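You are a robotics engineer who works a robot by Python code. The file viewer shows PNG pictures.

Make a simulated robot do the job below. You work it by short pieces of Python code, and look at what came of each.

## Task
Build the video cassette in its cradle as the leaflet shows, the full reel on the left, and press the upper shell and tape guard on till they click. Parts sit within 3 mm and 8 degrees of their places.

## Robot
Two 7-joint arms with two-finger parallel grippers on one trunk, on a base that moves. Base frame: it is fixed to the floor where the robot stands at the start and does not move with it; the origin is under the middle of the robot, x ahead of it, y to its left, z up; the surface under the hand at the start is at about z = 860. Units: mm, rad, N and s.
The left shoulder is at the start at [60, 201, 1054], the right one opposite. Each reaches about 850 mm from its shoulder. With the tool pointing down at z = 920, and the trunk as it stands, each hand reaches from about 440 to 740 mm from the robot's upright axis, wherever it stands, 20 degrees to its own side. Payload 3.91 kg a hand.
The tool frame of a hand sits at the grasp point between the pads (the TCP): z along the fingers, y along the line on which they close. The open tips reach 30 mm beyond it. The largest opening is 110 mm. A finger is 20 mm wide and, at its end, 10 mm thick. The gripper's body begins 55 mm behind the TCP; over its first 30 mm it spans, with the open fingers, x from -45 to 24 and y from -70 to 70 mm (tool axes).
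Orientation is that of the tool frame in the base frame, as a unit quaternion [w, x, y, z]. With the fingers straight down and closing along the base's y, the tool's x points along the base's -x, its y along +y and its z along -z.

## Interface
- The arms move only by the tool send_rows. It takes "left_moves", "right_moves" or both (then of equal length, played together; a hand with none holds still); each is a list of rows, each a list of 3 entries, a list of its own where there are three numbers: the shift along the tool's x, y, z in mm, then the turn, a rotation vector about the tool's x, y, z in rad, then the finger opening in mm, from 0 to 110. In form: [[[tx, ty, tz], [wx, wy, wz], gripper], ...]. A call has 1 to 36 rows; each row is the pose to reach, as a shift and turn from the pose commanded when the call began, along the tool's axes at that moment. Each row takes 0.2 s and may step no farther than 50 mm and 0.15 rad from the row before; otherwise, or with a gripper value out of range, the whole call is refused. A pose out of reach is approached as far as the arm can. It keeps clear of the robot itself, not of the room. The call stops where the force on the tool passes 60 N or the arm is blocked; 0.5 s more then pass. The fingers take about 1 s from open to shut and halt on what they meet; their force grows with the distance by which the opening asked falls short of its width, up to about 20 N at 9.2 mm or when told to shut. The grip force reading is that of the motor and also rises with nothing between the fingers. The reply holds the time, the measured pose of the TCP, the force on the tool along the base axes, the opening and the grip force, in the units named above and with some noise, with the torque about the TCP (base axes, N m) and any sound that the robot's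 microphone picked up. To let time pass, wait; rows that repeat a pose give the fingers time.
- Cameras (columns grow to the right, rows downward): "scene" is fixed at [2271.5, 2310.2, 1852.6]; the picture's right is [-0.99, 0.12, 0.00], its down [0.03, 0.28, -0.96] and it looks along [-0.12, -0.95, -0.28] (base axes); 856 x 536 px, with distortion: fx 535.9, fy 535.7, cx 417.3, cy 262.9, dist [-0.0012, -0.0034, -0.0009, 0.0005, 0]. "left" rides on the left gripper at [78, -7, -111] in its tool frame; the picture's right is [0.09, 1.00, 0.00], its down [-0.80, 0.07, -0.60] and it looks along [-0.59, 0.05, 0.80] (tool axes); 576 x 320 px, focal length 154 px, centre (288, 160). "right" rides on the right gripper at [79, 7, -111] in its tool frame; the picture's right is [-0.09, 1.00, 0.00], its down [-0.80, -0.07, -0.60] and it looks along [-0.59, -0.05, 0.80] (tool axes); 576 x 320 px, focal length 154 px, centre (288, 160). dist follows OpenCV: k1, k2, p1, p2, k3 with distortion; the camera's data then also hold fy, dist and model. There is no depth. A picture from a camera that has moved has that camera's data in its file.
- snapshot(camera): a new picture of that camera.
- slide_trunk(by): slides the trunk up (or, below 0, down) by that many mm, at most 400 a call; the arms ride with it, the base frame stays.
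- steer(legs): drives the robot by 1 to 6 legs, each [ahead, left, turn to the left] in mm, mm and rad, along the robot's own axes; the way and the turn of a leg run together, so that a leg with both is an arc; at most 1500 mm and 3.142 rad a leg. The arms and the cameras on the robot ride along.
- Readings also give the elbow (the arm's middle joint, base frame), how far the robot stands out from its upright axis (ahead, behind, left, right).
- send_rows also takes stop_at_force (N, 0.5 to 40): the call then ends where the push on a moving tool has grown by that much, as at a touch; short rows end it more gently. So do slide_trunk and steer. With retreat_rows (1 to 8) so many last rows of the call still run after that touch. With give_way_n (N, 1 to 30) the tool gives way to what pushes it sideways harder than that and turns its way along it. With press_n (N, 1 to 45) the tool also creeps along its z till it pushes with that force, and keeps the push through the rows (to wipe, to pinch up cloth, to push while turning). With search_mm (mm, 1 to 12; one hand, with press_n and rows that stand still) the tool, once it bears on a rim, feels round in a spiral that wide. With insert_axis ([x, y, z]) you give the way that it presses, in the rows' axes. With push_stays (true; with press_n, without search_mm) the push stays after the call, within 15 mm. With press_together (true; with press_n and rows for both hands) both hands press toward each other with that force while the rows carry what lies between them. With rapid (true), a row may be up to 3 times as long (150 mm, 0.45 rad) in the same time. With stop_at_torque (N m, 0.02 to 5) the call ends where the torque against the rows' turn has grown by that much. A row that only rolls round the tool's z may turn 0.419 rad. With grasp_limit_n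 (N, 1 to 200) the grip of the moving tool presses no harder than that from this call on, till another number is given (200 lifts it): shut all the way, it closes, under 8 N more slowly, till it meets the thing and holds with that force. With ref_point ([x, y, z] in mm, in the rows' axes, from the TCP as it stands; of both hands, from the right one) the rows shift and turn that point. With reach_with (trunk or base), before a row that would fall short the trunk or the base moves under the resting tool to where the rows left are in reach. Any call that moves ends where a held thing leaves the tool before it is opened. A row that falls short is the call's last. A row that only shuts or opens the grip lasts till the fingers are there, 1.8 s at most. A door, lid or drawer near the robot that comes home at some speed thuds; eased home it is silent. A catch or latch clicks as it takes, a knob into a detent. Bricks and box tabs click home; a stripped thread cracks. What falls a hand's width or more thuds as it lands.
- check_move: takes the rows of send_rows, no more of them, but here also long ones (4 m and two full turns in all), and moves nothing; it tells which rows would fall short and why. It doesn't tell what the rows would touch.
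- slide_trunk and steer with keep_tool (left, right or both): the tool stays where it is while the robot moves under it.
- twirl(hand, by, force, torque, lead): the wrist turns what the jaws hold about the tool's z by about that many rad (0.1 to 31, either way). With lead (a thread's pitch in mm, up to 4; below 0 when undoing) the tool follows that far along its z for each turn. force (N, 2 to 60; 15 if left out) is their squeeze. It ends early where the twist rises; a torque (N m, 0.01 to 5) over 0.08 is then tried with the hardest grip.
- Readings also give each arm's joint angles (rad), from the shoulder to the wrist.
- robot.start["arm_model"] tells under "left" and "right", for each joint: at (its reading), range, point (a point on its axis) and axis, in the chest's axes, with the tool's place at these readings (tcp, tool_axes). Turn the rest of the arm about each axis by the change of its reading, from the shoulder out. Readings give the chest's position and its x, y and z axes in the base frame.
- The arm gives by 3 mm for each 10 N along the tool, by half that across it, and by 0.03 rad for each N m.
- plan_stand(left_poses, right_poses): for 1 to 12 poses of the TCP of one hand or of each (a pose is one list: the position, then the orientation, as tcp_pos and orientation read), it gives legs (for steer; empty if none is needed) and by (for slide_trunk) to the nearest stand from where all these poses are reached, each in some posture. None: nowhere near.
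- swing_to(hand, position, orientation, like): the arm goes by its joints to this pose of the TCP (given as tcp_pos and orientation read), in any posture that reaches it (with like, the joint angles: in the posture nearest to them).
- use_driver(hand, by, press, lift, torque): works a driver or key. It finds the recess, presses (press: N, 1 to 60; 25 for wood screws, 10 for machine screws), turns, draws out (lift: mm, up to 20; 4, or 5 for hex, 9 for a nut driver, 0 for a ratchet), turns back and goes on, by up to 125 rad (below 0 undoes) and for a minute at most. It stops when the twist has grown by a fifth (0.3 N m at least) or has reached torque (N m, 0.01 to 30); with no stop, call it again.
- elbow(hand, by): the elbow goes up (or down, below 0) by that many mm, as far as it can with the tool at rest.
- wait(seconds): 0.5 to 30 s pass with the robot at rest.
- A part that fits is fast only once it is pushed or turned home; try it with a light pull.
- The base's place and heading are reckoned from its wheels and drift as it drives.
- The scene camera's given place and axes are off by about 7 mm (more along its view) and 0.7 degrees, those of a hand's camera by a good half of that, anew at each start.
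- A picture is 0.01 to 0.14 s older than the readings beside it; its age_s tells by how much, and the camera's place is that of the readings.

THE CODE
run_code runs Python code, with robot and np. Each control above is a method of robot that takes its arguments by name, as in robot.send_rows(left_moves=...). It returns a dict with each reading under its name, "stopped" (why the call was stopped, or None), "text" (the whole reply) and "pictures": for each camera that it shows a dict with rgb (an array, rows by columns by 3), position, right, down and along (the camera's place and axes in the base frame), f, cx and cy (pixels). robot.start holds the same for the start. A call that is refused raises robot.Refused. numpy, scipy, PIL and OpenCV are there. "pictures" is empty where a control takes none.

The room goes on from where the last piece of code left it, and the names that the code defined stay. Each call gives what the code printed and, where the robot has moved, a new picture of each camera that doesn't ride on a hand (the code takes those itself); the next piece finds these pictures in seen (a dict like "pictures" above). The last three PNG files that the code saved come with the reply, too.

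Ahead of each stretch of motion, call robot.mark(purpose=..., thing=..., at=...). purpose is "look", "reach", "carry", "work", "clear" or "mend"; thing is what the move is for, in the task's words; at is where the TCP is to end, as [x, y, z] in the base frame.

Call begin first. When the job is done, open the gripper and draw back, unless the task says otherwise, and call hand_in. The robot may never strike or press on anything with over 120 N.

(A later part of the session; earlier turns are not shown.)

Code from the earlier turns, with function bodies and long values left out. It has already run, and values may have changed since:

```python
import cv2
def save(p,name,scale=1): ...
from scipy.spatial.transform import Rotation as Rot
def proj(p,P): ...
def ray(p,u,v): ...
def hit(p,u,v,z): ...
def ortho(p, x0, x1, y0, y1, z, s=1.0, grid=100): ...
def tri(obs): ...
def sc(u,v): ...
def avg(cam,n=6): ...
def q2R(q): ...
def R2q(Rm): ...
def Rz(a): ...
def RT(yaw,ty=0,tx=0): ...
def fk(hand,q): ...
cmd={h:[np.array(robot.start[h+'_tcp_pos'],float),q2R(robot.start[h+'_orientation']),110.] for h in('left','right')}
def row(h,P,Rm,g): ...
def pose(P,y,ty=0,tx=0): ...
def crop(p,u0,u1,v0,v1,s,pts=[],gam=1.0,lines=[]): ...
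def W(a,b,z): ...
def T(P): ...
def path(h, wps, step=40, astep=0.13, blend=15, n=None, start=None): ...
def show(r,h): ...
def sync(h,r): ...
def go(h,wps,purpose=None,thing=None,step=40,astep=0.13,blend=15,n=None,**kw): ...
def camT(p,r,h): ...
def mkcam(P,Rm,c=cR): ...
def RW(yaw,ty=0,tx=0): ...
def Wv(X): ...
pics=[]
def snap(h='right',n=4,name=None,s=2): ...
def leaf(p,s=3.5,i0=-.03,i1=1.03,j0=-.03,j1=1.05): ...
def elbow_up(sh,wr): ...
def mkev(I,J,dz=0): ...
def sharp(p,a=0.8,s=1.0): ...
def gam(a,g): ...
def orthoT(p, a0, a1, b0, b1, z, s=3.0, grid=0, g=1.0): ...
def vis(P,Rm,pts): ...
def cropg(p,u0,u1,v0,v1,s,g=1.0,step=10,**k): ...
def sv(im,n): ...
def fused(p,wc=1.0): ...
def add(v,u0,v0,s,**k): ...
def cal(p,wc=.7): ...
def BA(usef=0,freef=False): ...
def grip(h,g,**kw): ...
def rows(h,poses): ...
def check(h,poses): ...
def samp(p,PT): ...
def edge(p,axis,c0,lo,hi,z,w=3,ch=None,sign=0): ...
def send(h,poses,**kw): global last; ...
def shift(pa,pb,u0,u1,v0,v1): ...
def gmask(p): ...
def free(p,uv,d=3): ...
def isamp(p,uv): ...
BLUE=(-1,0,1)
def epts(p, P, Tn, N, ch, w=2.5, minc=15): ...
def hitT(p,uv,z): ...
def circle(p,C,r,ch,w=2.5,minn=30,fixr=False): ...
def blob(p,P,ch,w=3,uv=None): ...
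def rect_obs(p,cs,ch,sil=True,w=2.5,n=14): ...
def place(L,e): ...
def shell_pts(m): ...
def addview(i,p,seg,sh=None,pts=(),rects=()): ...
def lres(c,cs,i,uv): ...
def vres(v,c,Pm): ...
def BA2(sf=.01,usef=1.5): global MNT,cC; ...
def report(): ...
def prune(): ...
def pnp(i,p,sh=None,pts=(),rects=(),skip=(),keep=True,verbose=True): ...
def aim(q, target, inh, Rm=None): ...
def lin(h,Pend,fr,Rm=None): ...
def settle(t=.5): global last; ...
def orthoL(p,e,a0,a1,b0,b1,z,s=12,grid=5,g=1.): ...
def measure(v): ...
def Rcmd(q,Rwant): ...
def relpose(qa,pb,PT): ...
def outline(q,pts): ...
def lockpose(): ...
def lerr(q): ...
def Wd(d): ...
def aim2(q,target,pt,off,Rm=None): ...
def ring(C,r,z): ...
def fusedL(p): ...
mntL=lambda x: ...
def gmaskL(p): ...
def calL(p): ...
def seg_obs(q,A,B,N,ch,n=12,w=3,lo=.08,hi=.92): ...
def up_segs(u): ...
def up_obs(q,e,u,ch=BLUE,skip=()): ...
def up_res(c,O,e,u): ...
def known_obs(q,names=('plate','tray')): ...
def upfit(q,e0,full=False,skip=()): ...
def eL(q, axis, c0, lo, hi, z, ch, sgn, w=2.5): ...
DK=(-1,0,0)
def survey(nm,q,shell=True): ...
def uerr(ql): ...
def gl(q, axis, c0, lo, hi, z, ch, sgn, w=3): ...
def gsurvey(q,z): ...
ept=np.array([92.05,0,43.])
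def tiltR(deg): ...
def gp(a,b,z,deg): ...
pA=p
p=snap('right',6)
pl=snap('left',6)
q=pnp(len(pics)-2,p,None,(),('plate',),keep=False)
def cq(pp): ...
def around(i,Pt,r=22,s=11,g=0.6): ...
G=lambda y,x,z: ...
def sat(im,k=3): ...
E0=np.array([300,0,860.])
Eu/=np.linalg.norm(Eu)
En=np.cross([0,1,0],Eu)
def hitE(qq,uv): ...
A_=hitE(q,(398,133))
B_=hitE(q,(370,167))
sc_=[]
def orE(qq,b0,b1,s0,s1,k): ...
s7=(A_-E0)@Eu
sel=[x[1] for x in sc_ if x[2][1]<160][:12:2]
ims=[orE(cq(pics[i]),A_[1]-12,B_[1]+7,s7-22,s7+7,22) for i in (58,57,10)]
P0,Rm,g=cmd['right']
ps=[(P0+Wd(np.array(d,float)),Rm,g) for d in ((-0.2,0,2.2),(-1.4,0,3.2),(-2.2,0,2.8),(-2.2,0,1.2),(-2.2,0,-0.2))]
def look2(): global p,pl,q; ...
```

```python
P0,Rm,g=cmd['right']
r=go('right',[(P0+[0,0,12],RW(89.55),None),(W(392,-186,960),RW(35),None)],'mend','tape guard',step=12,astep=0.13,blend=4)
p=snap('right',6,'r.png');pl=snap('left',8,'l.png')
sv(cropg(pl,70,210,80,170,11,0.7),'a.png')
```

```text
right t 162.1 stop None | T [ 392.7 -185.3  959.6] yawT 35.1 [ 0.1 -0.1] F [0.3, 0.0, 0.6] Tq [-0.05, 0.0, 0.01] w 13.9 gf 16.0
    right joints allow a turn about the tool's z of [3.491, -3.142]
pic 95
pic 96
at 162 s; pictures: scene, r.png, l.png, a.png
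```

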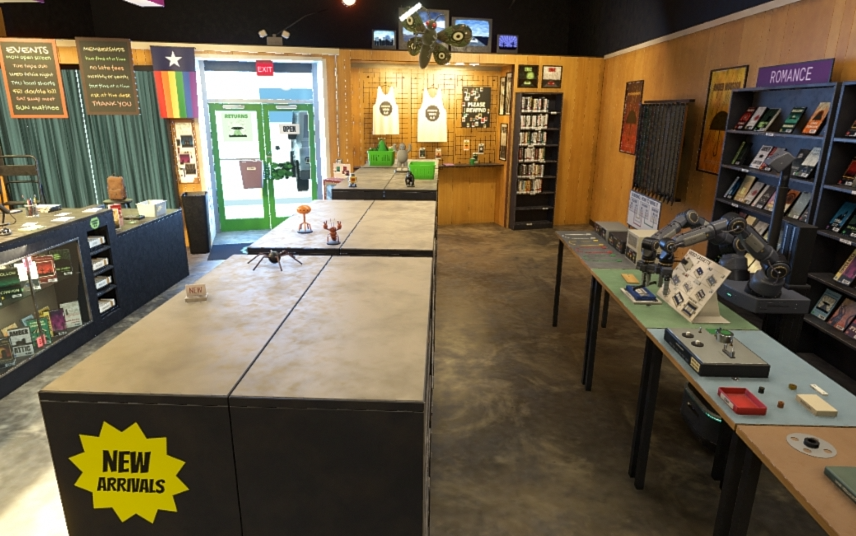

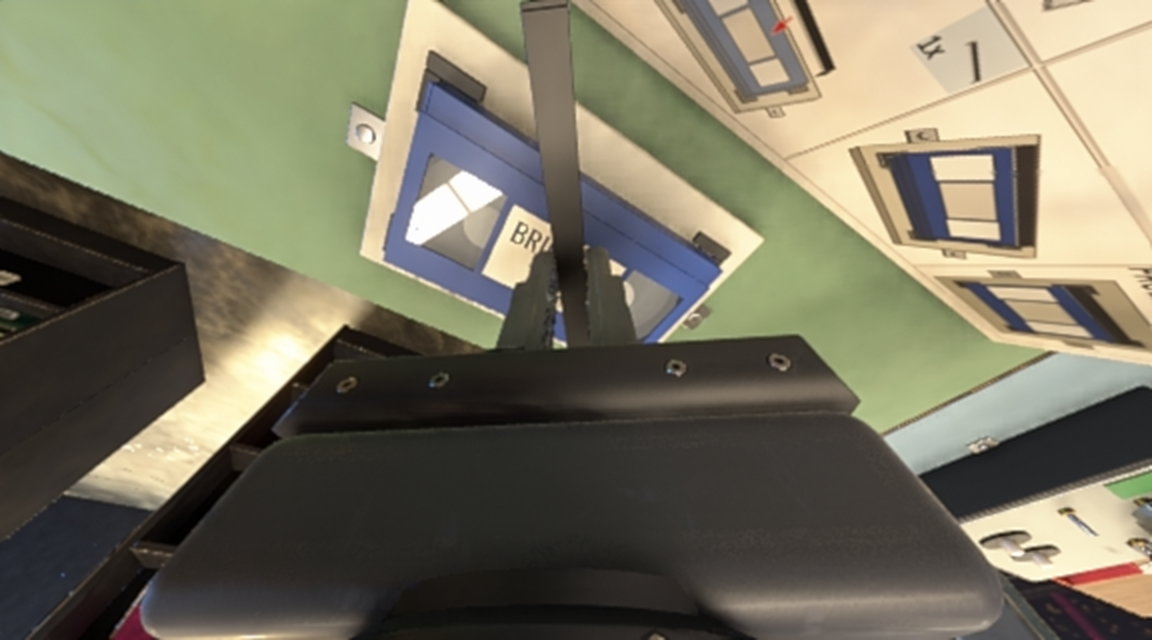

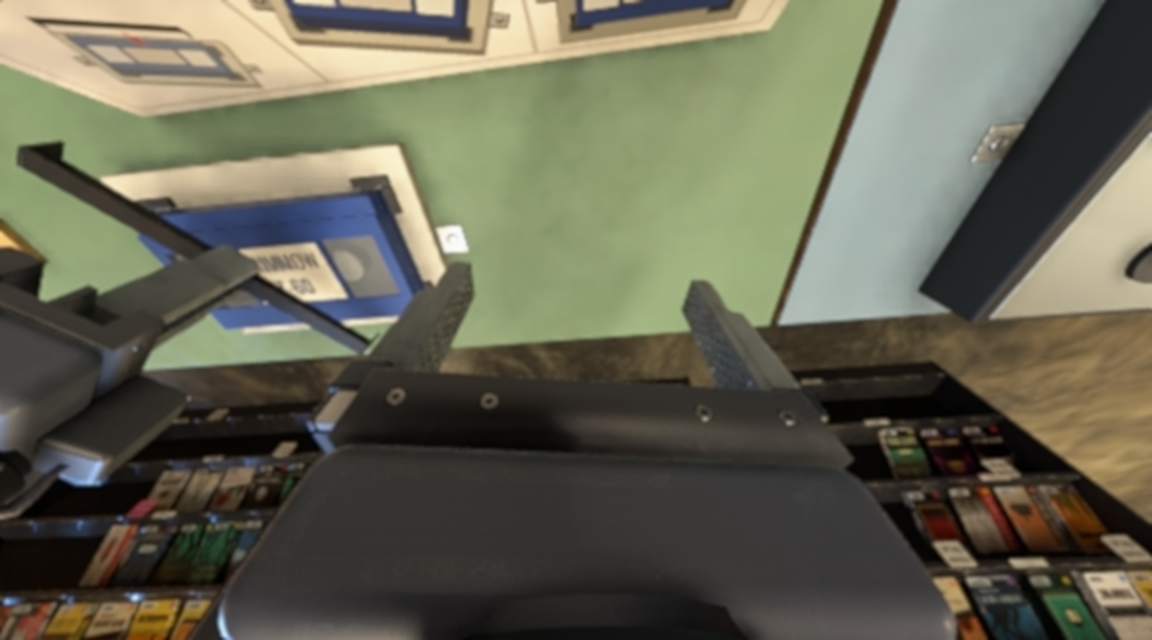

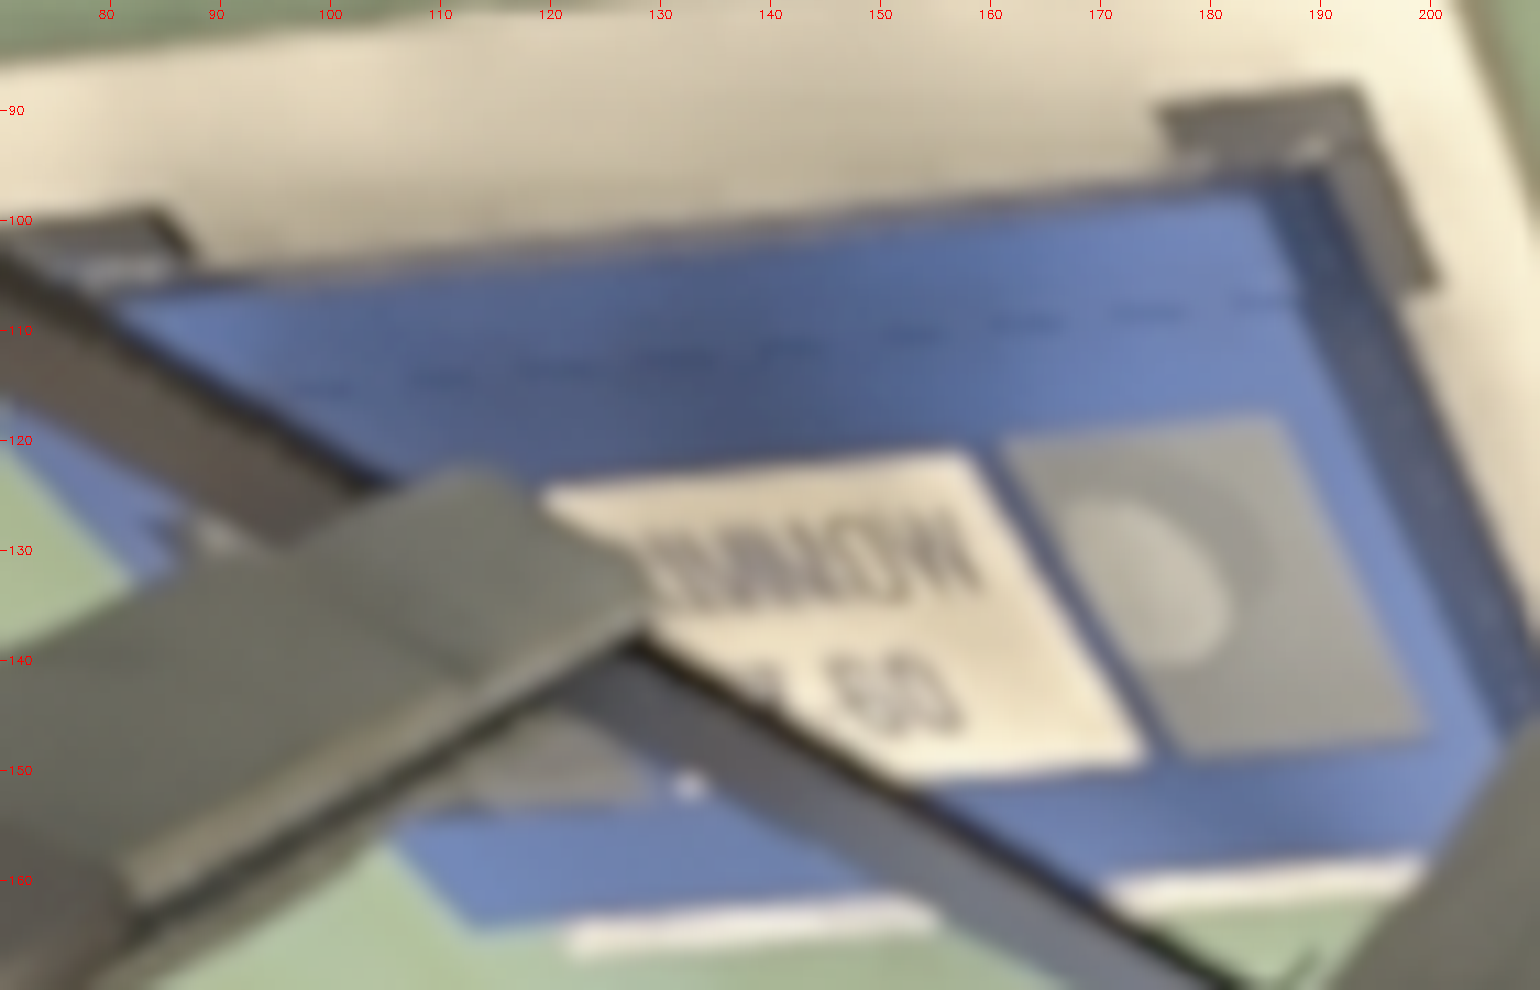

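```python
pl=snap('left',24);ql=calL(pl);q=cal(p,0)
def gline(y,z): return np.array([q['P']+q['Rf']@np.array([x,y,z]) for x in (-93,93)])
for nm,(y,z) in dict(top_back=(7.5,27),bot_back=(7.5,43),bot_front=(-7.5,43)).items(): print(nm,proj(ql,gline(y,z)).round(1).tolist())
A=pl['rgb'].astype(float);B=pics[88]['rgb'].astype(float)
rt=np.log((A+5)/(B+5))
im=np.clip(170+rt[60:185,0:215]*300,0,255).astype(np.uint8)
sv(cv2.resize(im,None,fx=7,fy=7,interpolation=cv2.INTER_CUBIC),'a.png')
sv(cropg(pl,0,110,60,130,14,0.8),'b.png')
sv(cropg(pl,120,215,125,185,16,0.8),'c.png')
```

```text
pic 97
top_back [[183.4, 172.2], [15.1, 71.5]]
bot_back [[188.5, 166.0], [35.0, 69.6]]
bot_front [[184.0, 170.5], [33.3, 79.2]]
at 162 s; pictures: a.png, b.png, c.png
```

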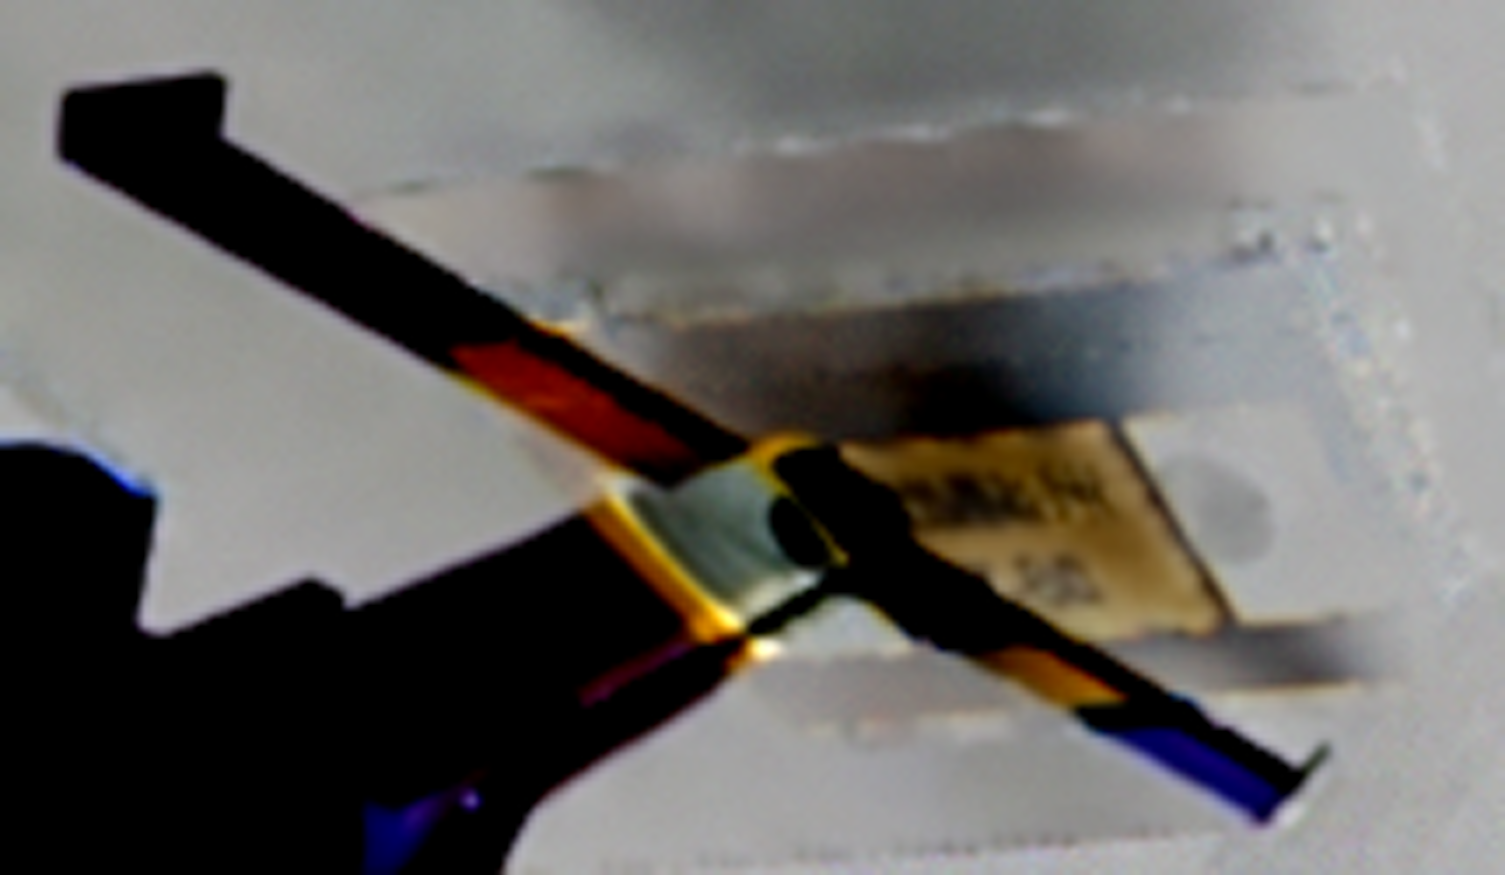

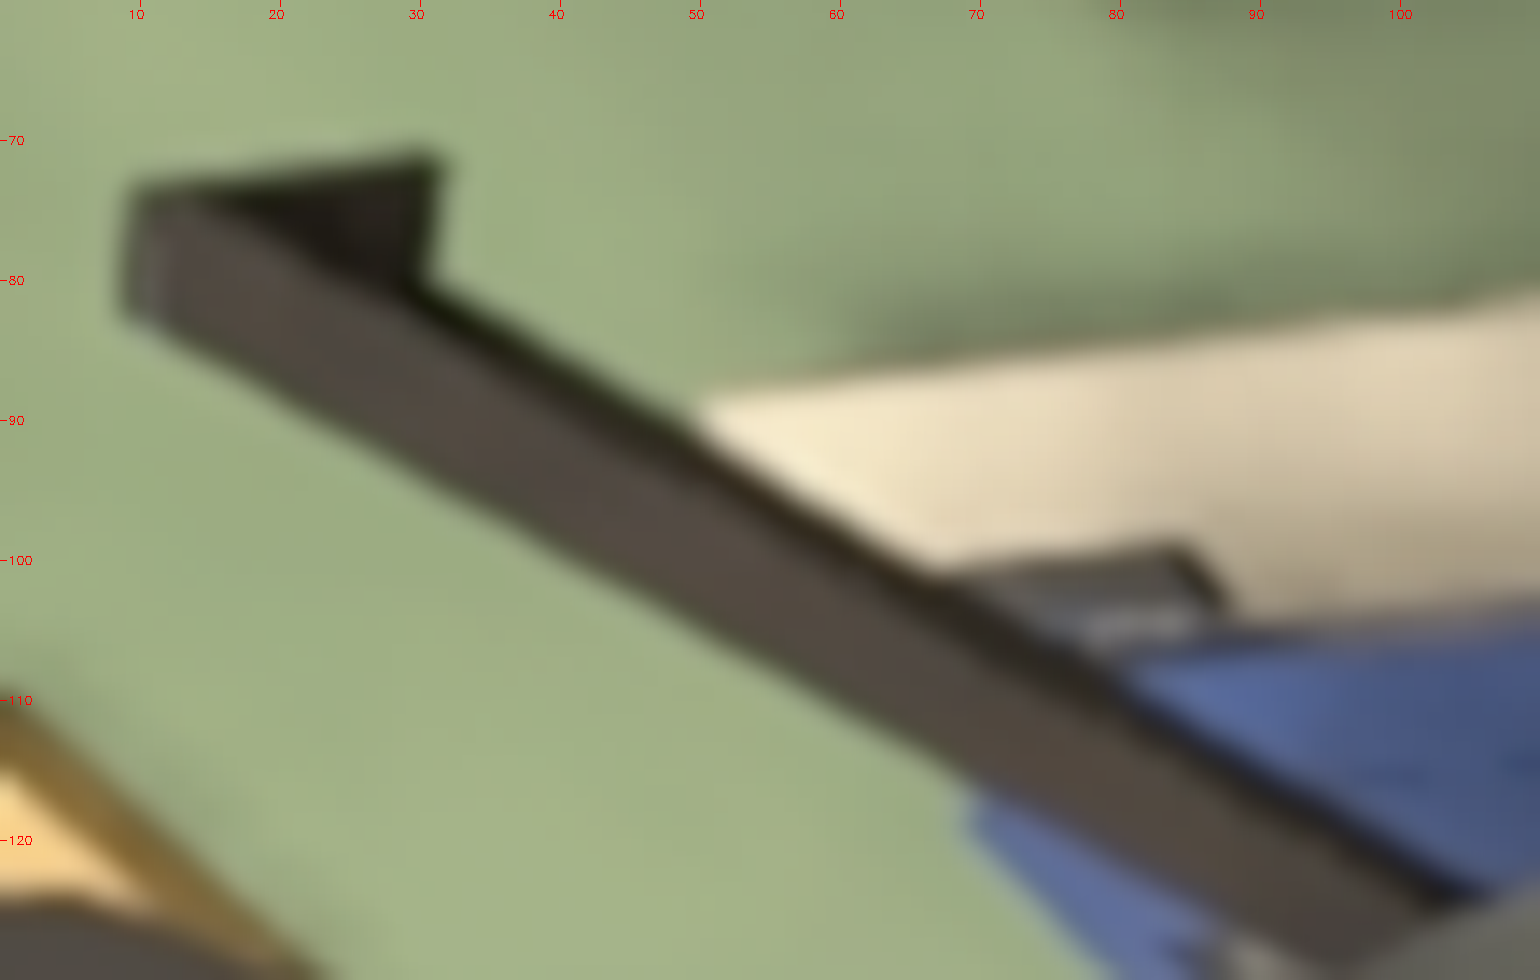

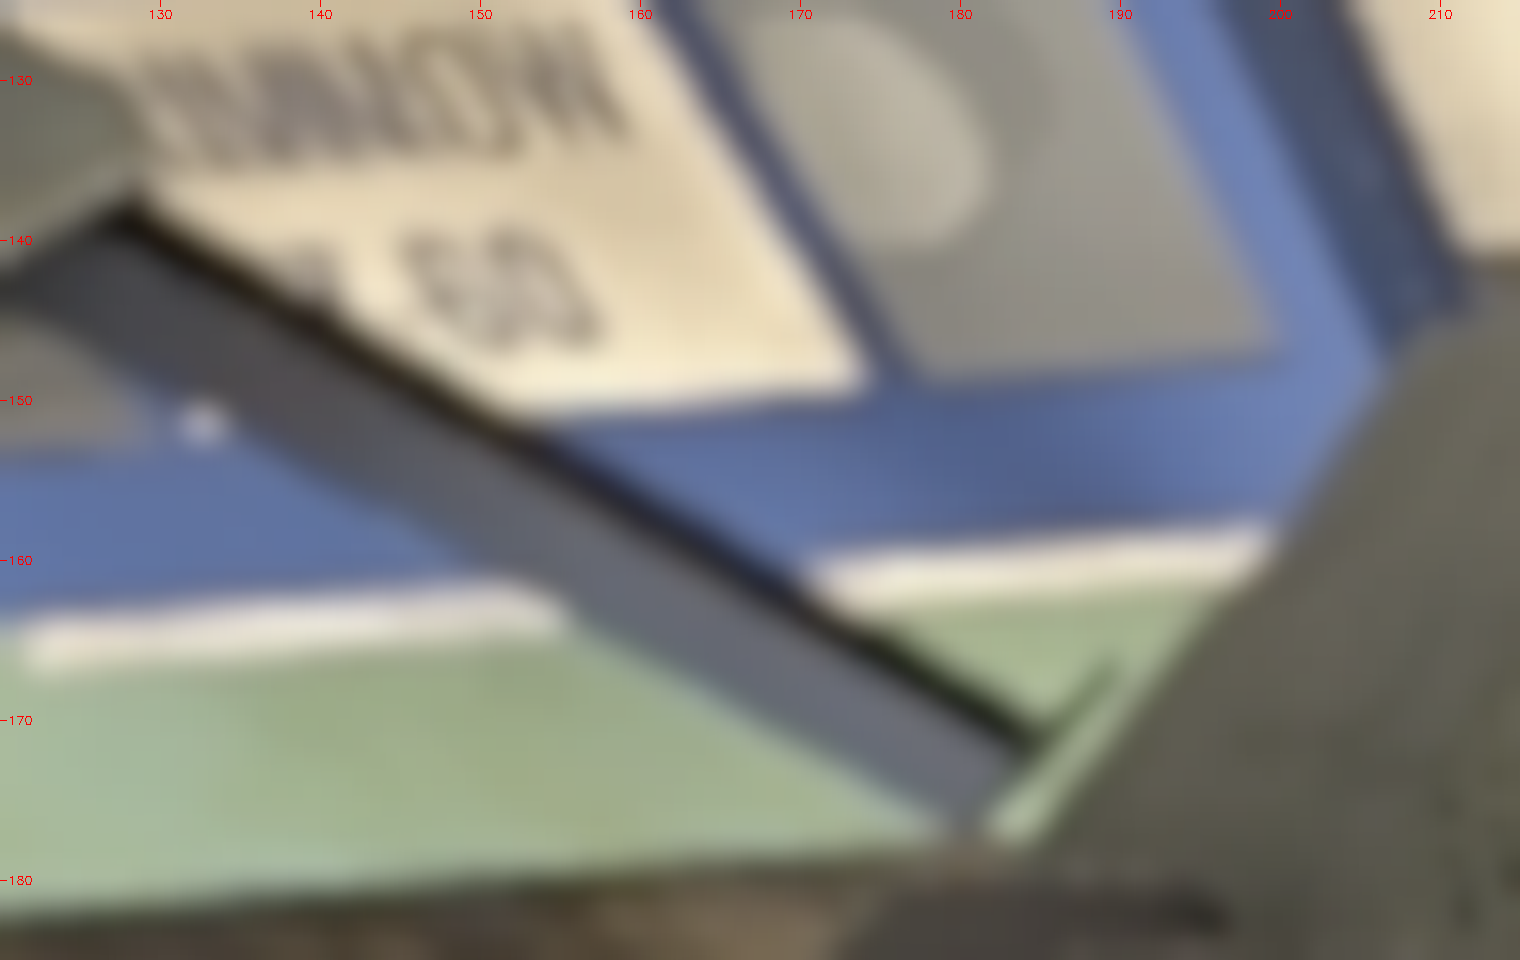

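```python
sv(np.hstack([around(62,(404,118,868),70,5,0.9),around(63,(404,118,868),70,5,0.9)]),'a.png')
sv(np.hstack([cropg(p,450,520,0,50,11,1.0),cropg(p,225,295,30,80,11,0.7)]),'b.png')
# contrast-stretched ratio
lum=np.log(A.sum(2)/B.sum(2));lum=lum-cv2.GaussianBlur(np.clip(lum,-.25,.1),(0,0),8)
sv(cv2.resize(np.clip(128+lum[60:185,0:215]*1500,0,255).astype(np.uint8)[...,None].repeat(3,2),None,fx=7,fy=7,interpolation=cv2.INTER_CUBIC),'c.png')
```

```text
at 162 s; pictures: a.png, b.png, c.png
```

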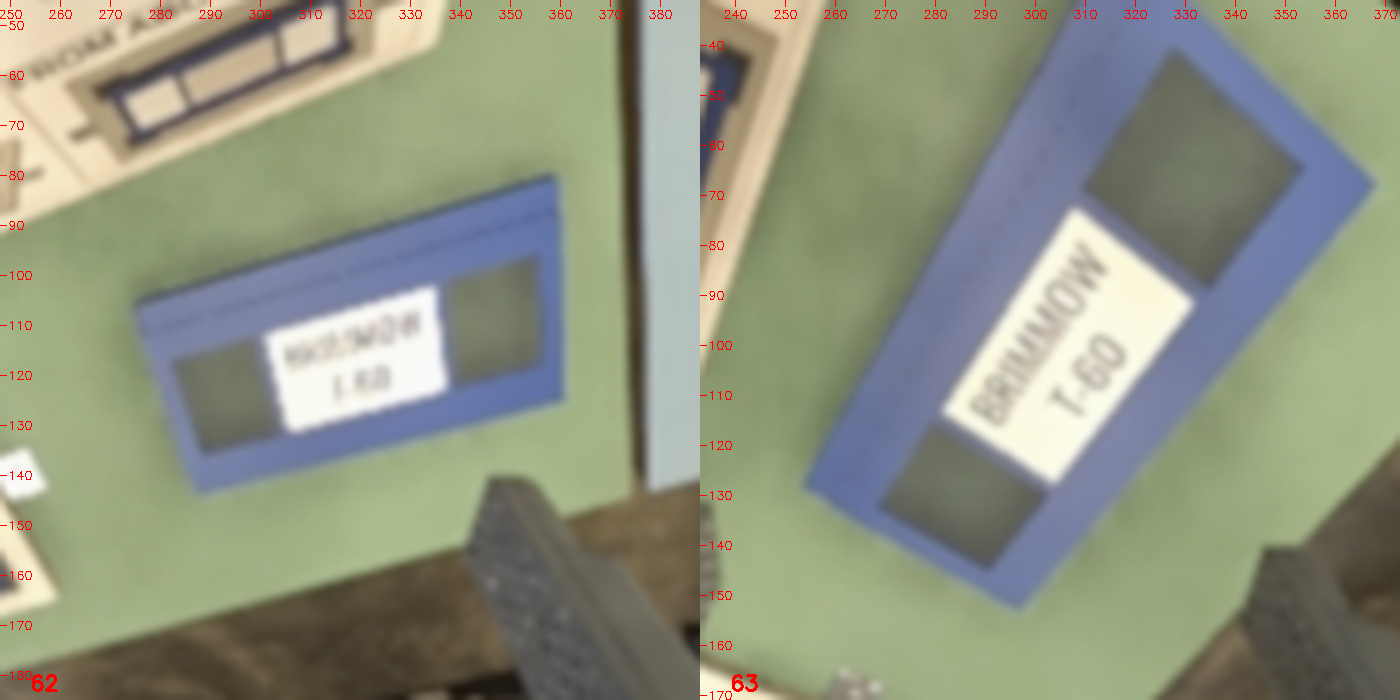

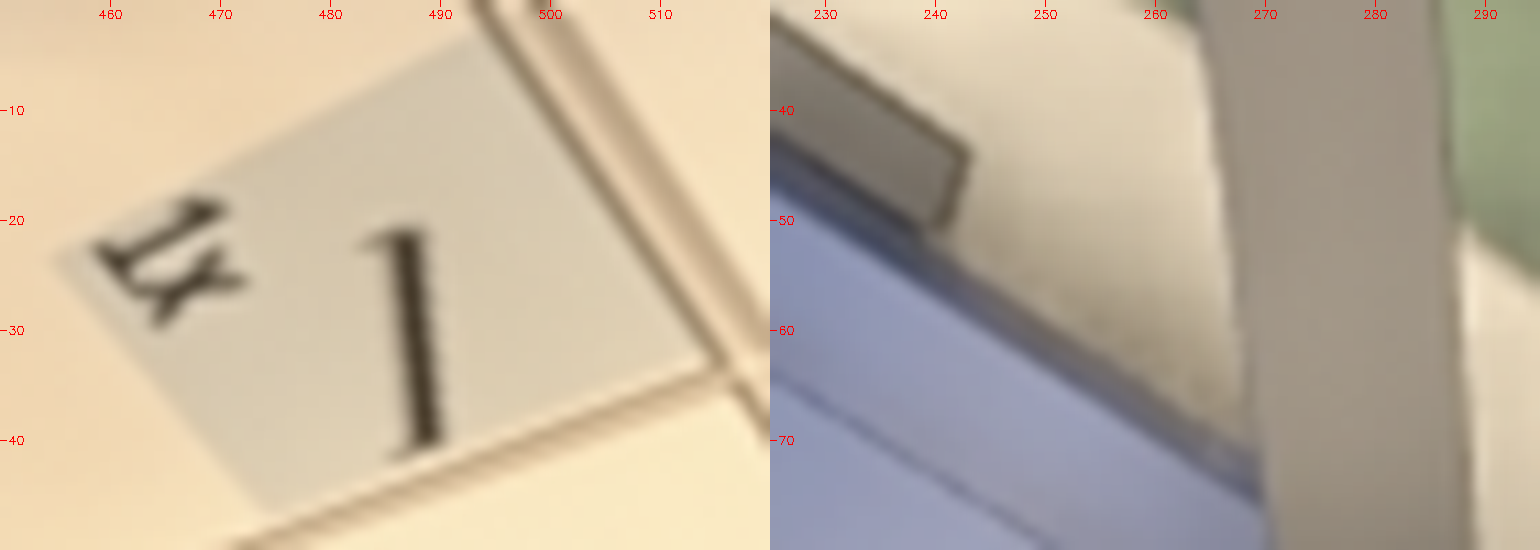

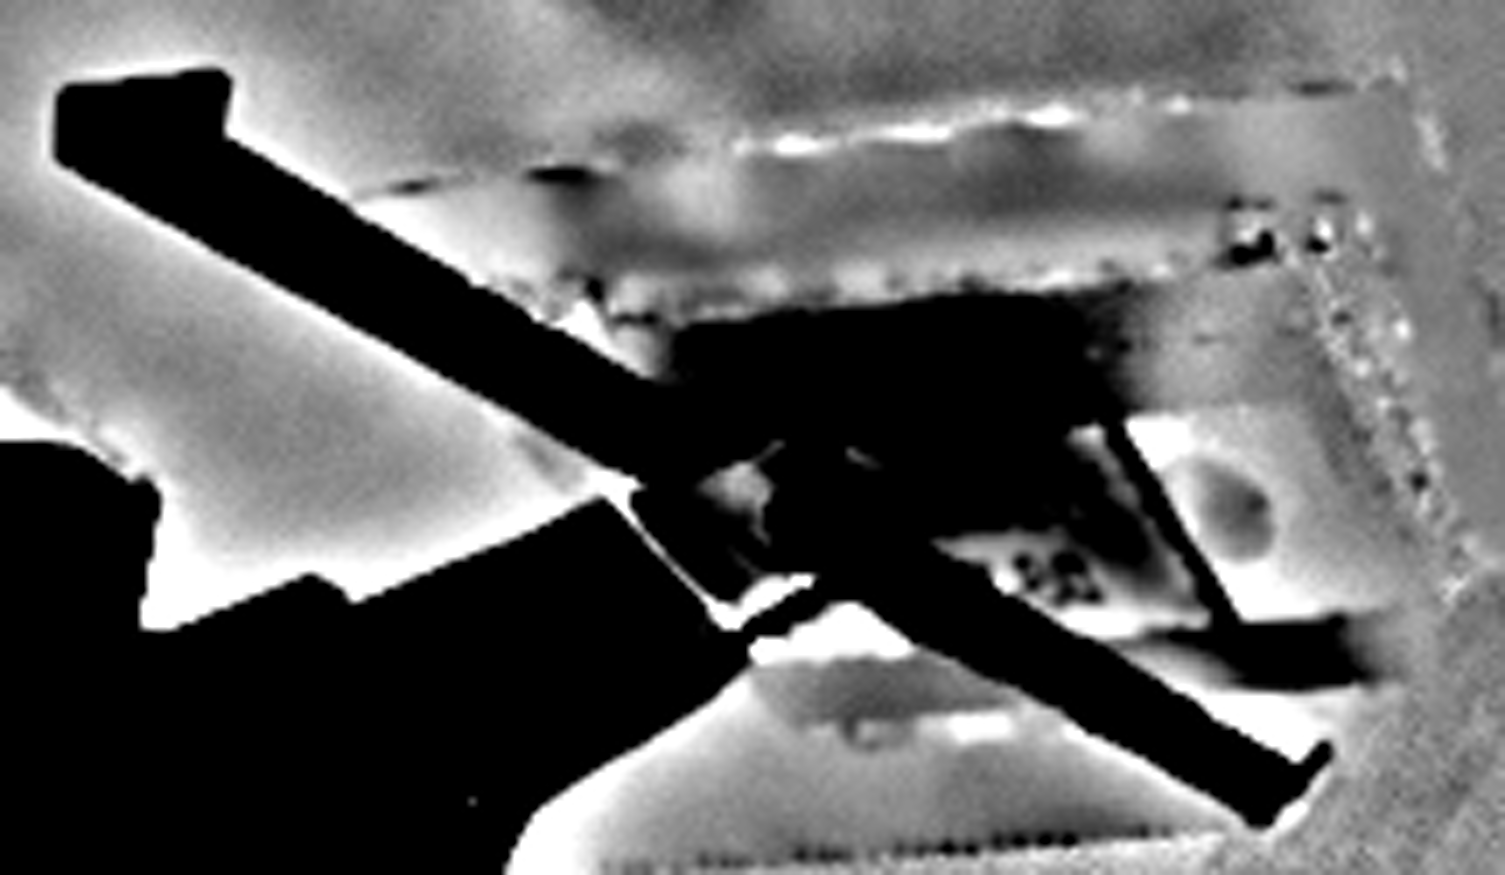

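```python
def seamv(pp):
    g_=pp['rgb'][1:9,264:281,1].astype(float);w_=np.clip(np.median(g_,0)-g_-6,0,None);return (w_*(np.arange(1,9)[:,None]+.5)).sum()/w_.sum()
print('seam now',seamv(p))
Rg=RW(-90.45)
r=go('right',[(W(396,-187,962),RW(-20),None),(W(385,-188,960),RW(-70),None),(W(364.2,-188.5,947.5),tiltR(-0.6),None)],'mend','tape guard',step=12,astep=0.14,blend=4)
p=snap('right',6,'r.png');pl=snap('left',12,'l.png')
q=pnp(len(pics)-2,p,None,(),('plate',),keep=False)
print(seamv(p));gsurvey(q,26)
sv(cropg(pl,120,210,80,125,16,0.6),'b.png')
```

```text
seam now 4.083883751651255
right t 166.0 stop None | T [ 365.  -189.7  947.8] yawT -90.4 [0.1 0.2] F [0.3, -0.7, 0.8] Tq [0.03, -0.01, -0.01] w 13.9 gf 15.9
    right joints allow a turn about the tool's z of [1.396, -5.411]
pic 98
pic 99
pnp 98 [('plate', 0), ('plate', 2)] rms 0.19 d [ 0.05 -0.01 -0.16  0.01  0.   -0.02] 
  P [ 365.51 -189.81  947.14] P-cmd [ 1.31 -1.31 -0.36] [-0.26  0.23 -0.01]
3.9191533657182513
sides [[-7.55, 8.73], [-7.87, nan]] end nan
at 166 s; pictures: scene, r.png, l.png, b.png
```

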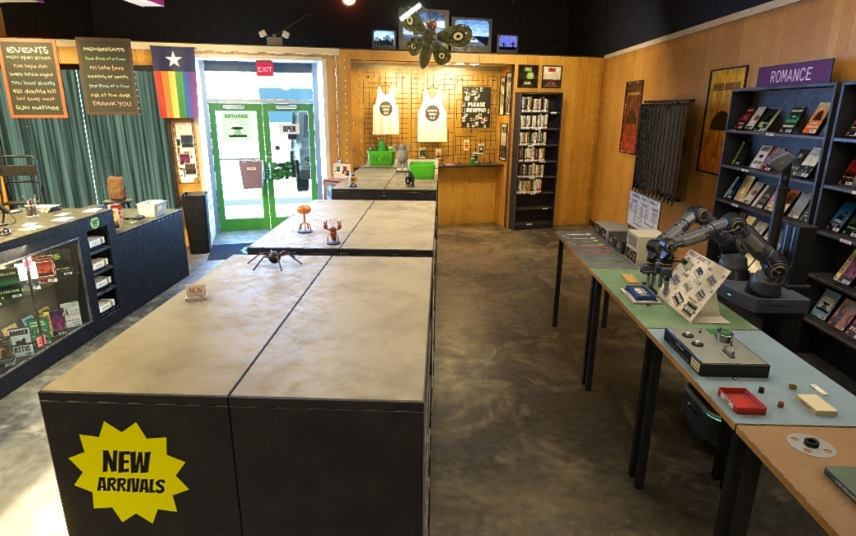

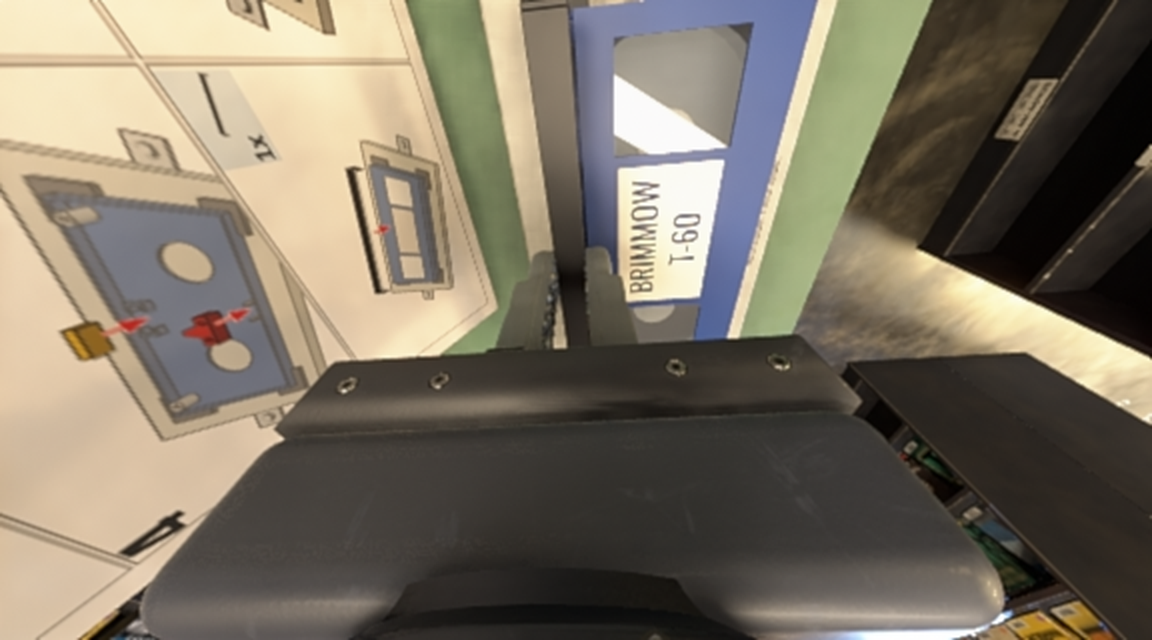

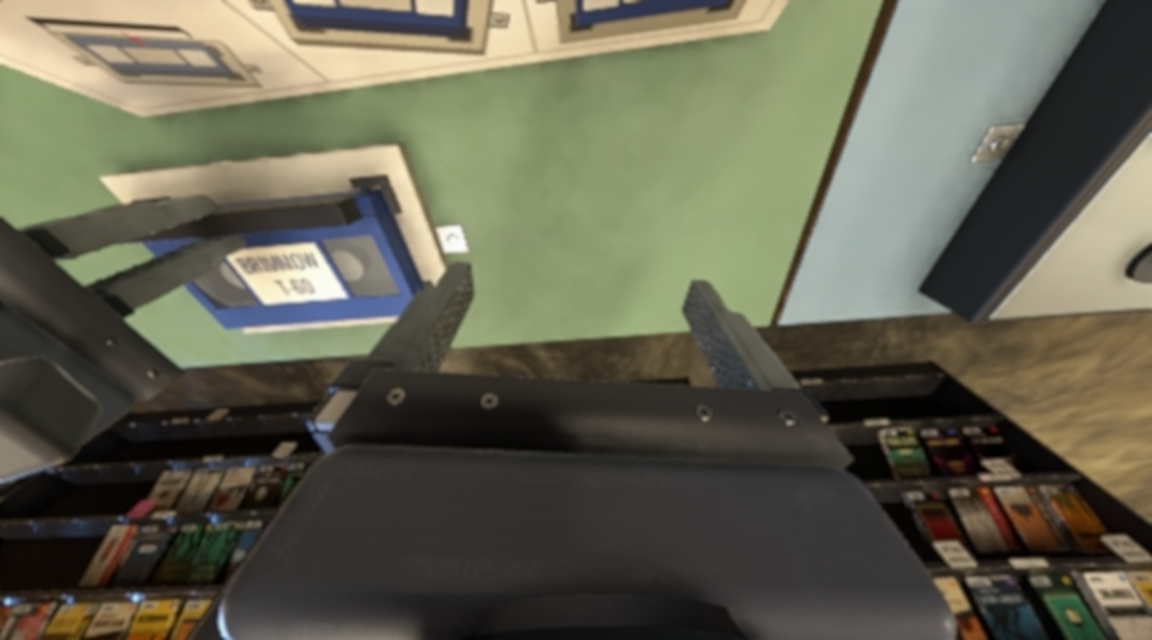

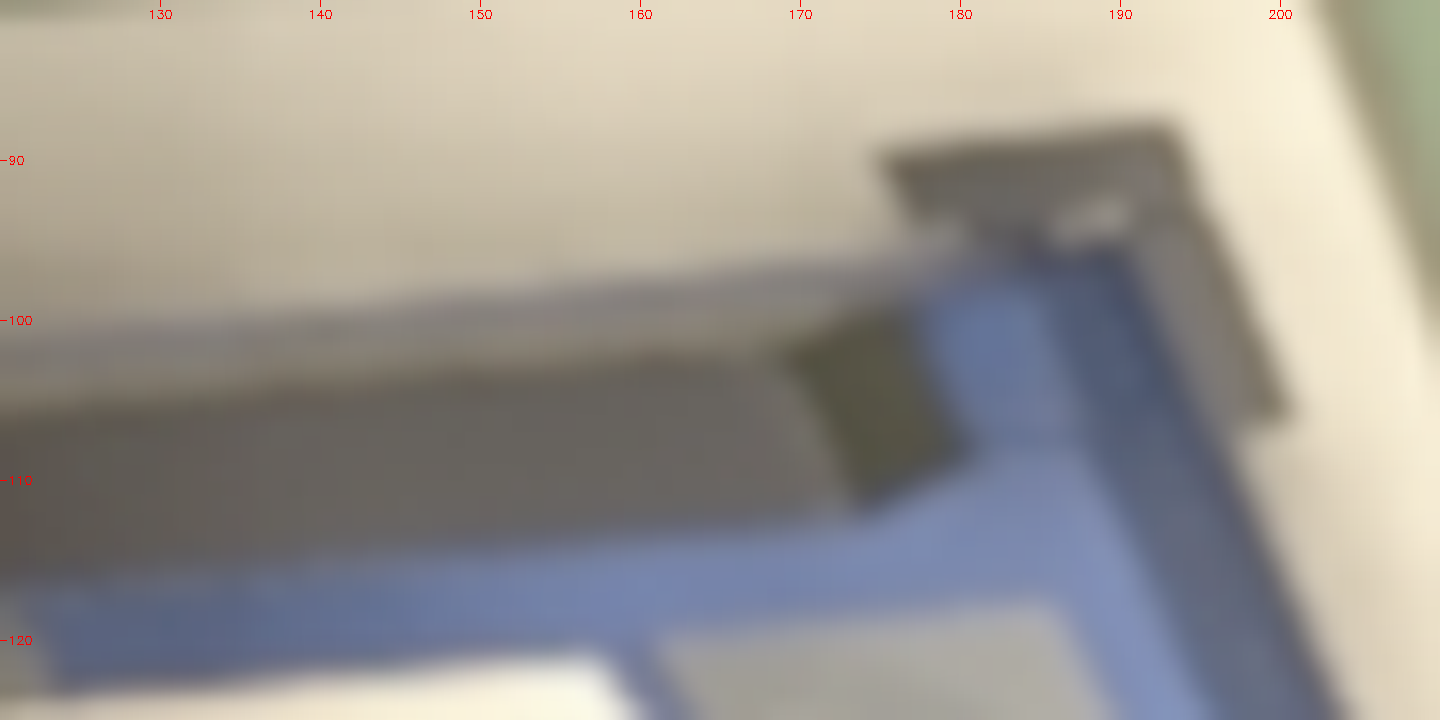

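```python
gpit=1.3
def Gt(x,y,z):
    pv=np.array([0,0,28.5]);return pv+Rot.from_rotvec([0,np.radians(gpit),0]).apply(np.array([x,y,z])-pv)
print(Gt(92,0,43))
def rep():
    Gw=lambda *a:T(q['P']+q['Rf']@Gt(*a)).round(2)
    print('+b ear',Gw(92.05,0,43),'-b ear',Gw(-92.6,0,43),'top+b',Gw(92,0,27))
    zt=Gw(92,0,27)[2];ql=calL(pl)
    print('seam',hitT(q,np.array([[272.5,seamv(p)]]),zt).round(2),round(seamv(p),2))
    print('R end',[eL(q,'b',92.8,lo,lo+12,897.3,BLUE,1,2.5) for lo in (-33,-22,-10)],'(T = -187.06 + this + 0.1)')
    print('R front',[eL(q,'a',52.2,lo,lo+25,897.3,BLUE,1,3) for lo in (-70,-40,-10,20,50)])
    print('R guard back',[eL(q,'a',-52.5,lo,lo+15,Gw(lo+10,0,27)[2],DK,-1,3) for lo in (18,35,50)])
    print('L guard front',[eL(ql,'a',-37.5,lo,lo+20,Gw(lo+12,0,27)[2],tuple(-x for x in BLUE),1,3) for lo in (18,35,52,66)])
rep()
sv(cropg(p,245,315,0,50,16,0.6),'a.png')
ql=calL(pl);print(hitT(ql,np.array([[168.5,101.6],[173.3,112.3]]),922.5).round(2),hitT(ql,np.array([[176.3,98.6],[180.7,108.6]]),906.5).round(2))
```

```text
[92.30528639  0.         40.90903315]
+b ear [366.13 -97.24 906.73] -b ear [ 364.63 -281.82  901.56] top+b [366.17 -97.74 922.72]
seam [[366.18 -97.92 922.72]] 3.92
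R end [nan, nan, nan] (T = -187.06 + this + 0.1)
R front [52.08, 52.21, 52.51, 52.5, 52.53]
R guard back [-52.33, -52.35, -52.4]
L guard front [-36.98, -36.93, -36.8, -36.74]
[[360.03 -97.36 922.5 ]
 [373.44 -98.58 922.5 ]] [[360.64 -97.27 906.5 ]
 [373.88 -98.13 906.5 ]]
at 166 s; pictures: a.png
```

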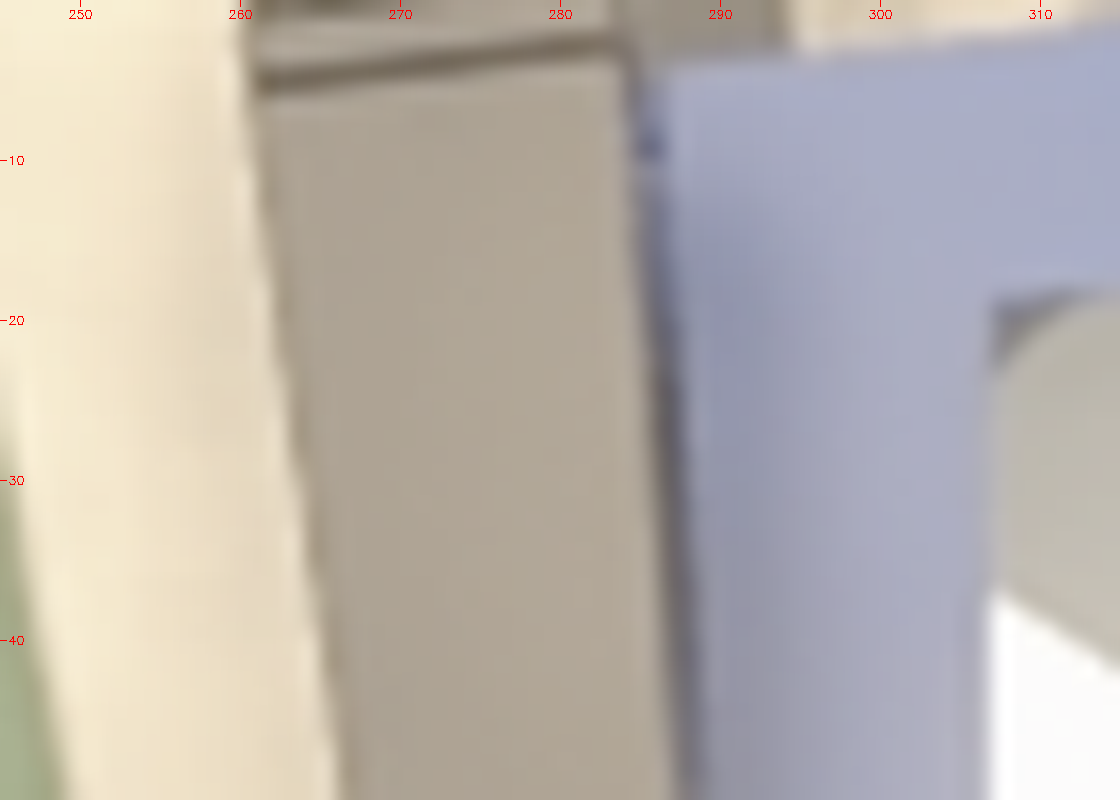

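```python
print('cass +b end',hitT(q,np.array([[288,3.9],[300,2.8],[310,1.85]]),897.3).round(2))
print('wall',hitT(q,np.array([[286.4,9],[288.2,28],[289.7,46]]),897.3).round(2))
P0,Rm,g=cmd['right']
ps=[(P0+Wd(np.array(d,float)),Rm,g) for d in ((-0.6,0.3,-2),(-1,0.6,-5),(-1,0.8,-7.5),(-1,1.0,-9.5),(-1,1.9,-10.3),(-1,2.9,-10.4))]
robot.mark(purpose='carry',thing='tape guard',at=[float(x) for x in W(366.0,-186.8,929.3)])
r=send('right',ps,stop_at_force=4)
p=snap('right',6);pl=snap('left',8)
q=pnp(len(pics)-2,p,None,(),('plate',),keep=False);rep()
sv(cropg(p,245,315,0,50,16,0.6),'a.png')
sv(cropg(pl,120,210,80,125,16,0.6),'b.png')
```

```text
cass +b end [[375.9  -94.81 897.3 ]
 [384.71 -95.03 897.3 ]
 [392.01 -95.2  897.3 ]]
wall [[ 374.47  -97.4   897.3 ]
 [ 374.85 -108.28  897.3 ]
 [ 375.09 -119.75  897.3 ]]
right t 167.6 stop None | T [ 362.9 -185.1  934.6] yawT -90.3 [0.  0.4] F [-0.6, -0.3, -0.9] Tq [-0.01, 0.0, 0.02] w 13.9 gf 15.9
    right joints allow a turn about the tool's z of [1.396, -5.411]
pic 100
pic 101
pnp 100 [('plate', 0), ('plate', 2)] rms 0.20 d [ 0.65 -0.09  0.76 -0.   -0.04 -0.  ] 
  P [ 364.22 -185.33  936.63] P-cmd [ 1.02  0.27 -0.47] [-0.23  0.14  0.13]
+b ear [364.65 -92.72 896.29] -b ear [ 363.63 -277.3   890.97] top+b [364.68 -93.24 912.28]
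seam [[364.69 -93.41 912.28]] 3.93
R end [92.81, 92.77, nan] (T = -187.06 + this + 0.1)
R front [nan, 52.22, 52.46, 52.53, 52.5]
R guard back [-53.64, -53.7, -53.79]
L guard front [-38.32, -38.24, -38.05, -37.97]
at 168 s; pictures: scene, a.png, b.png
```

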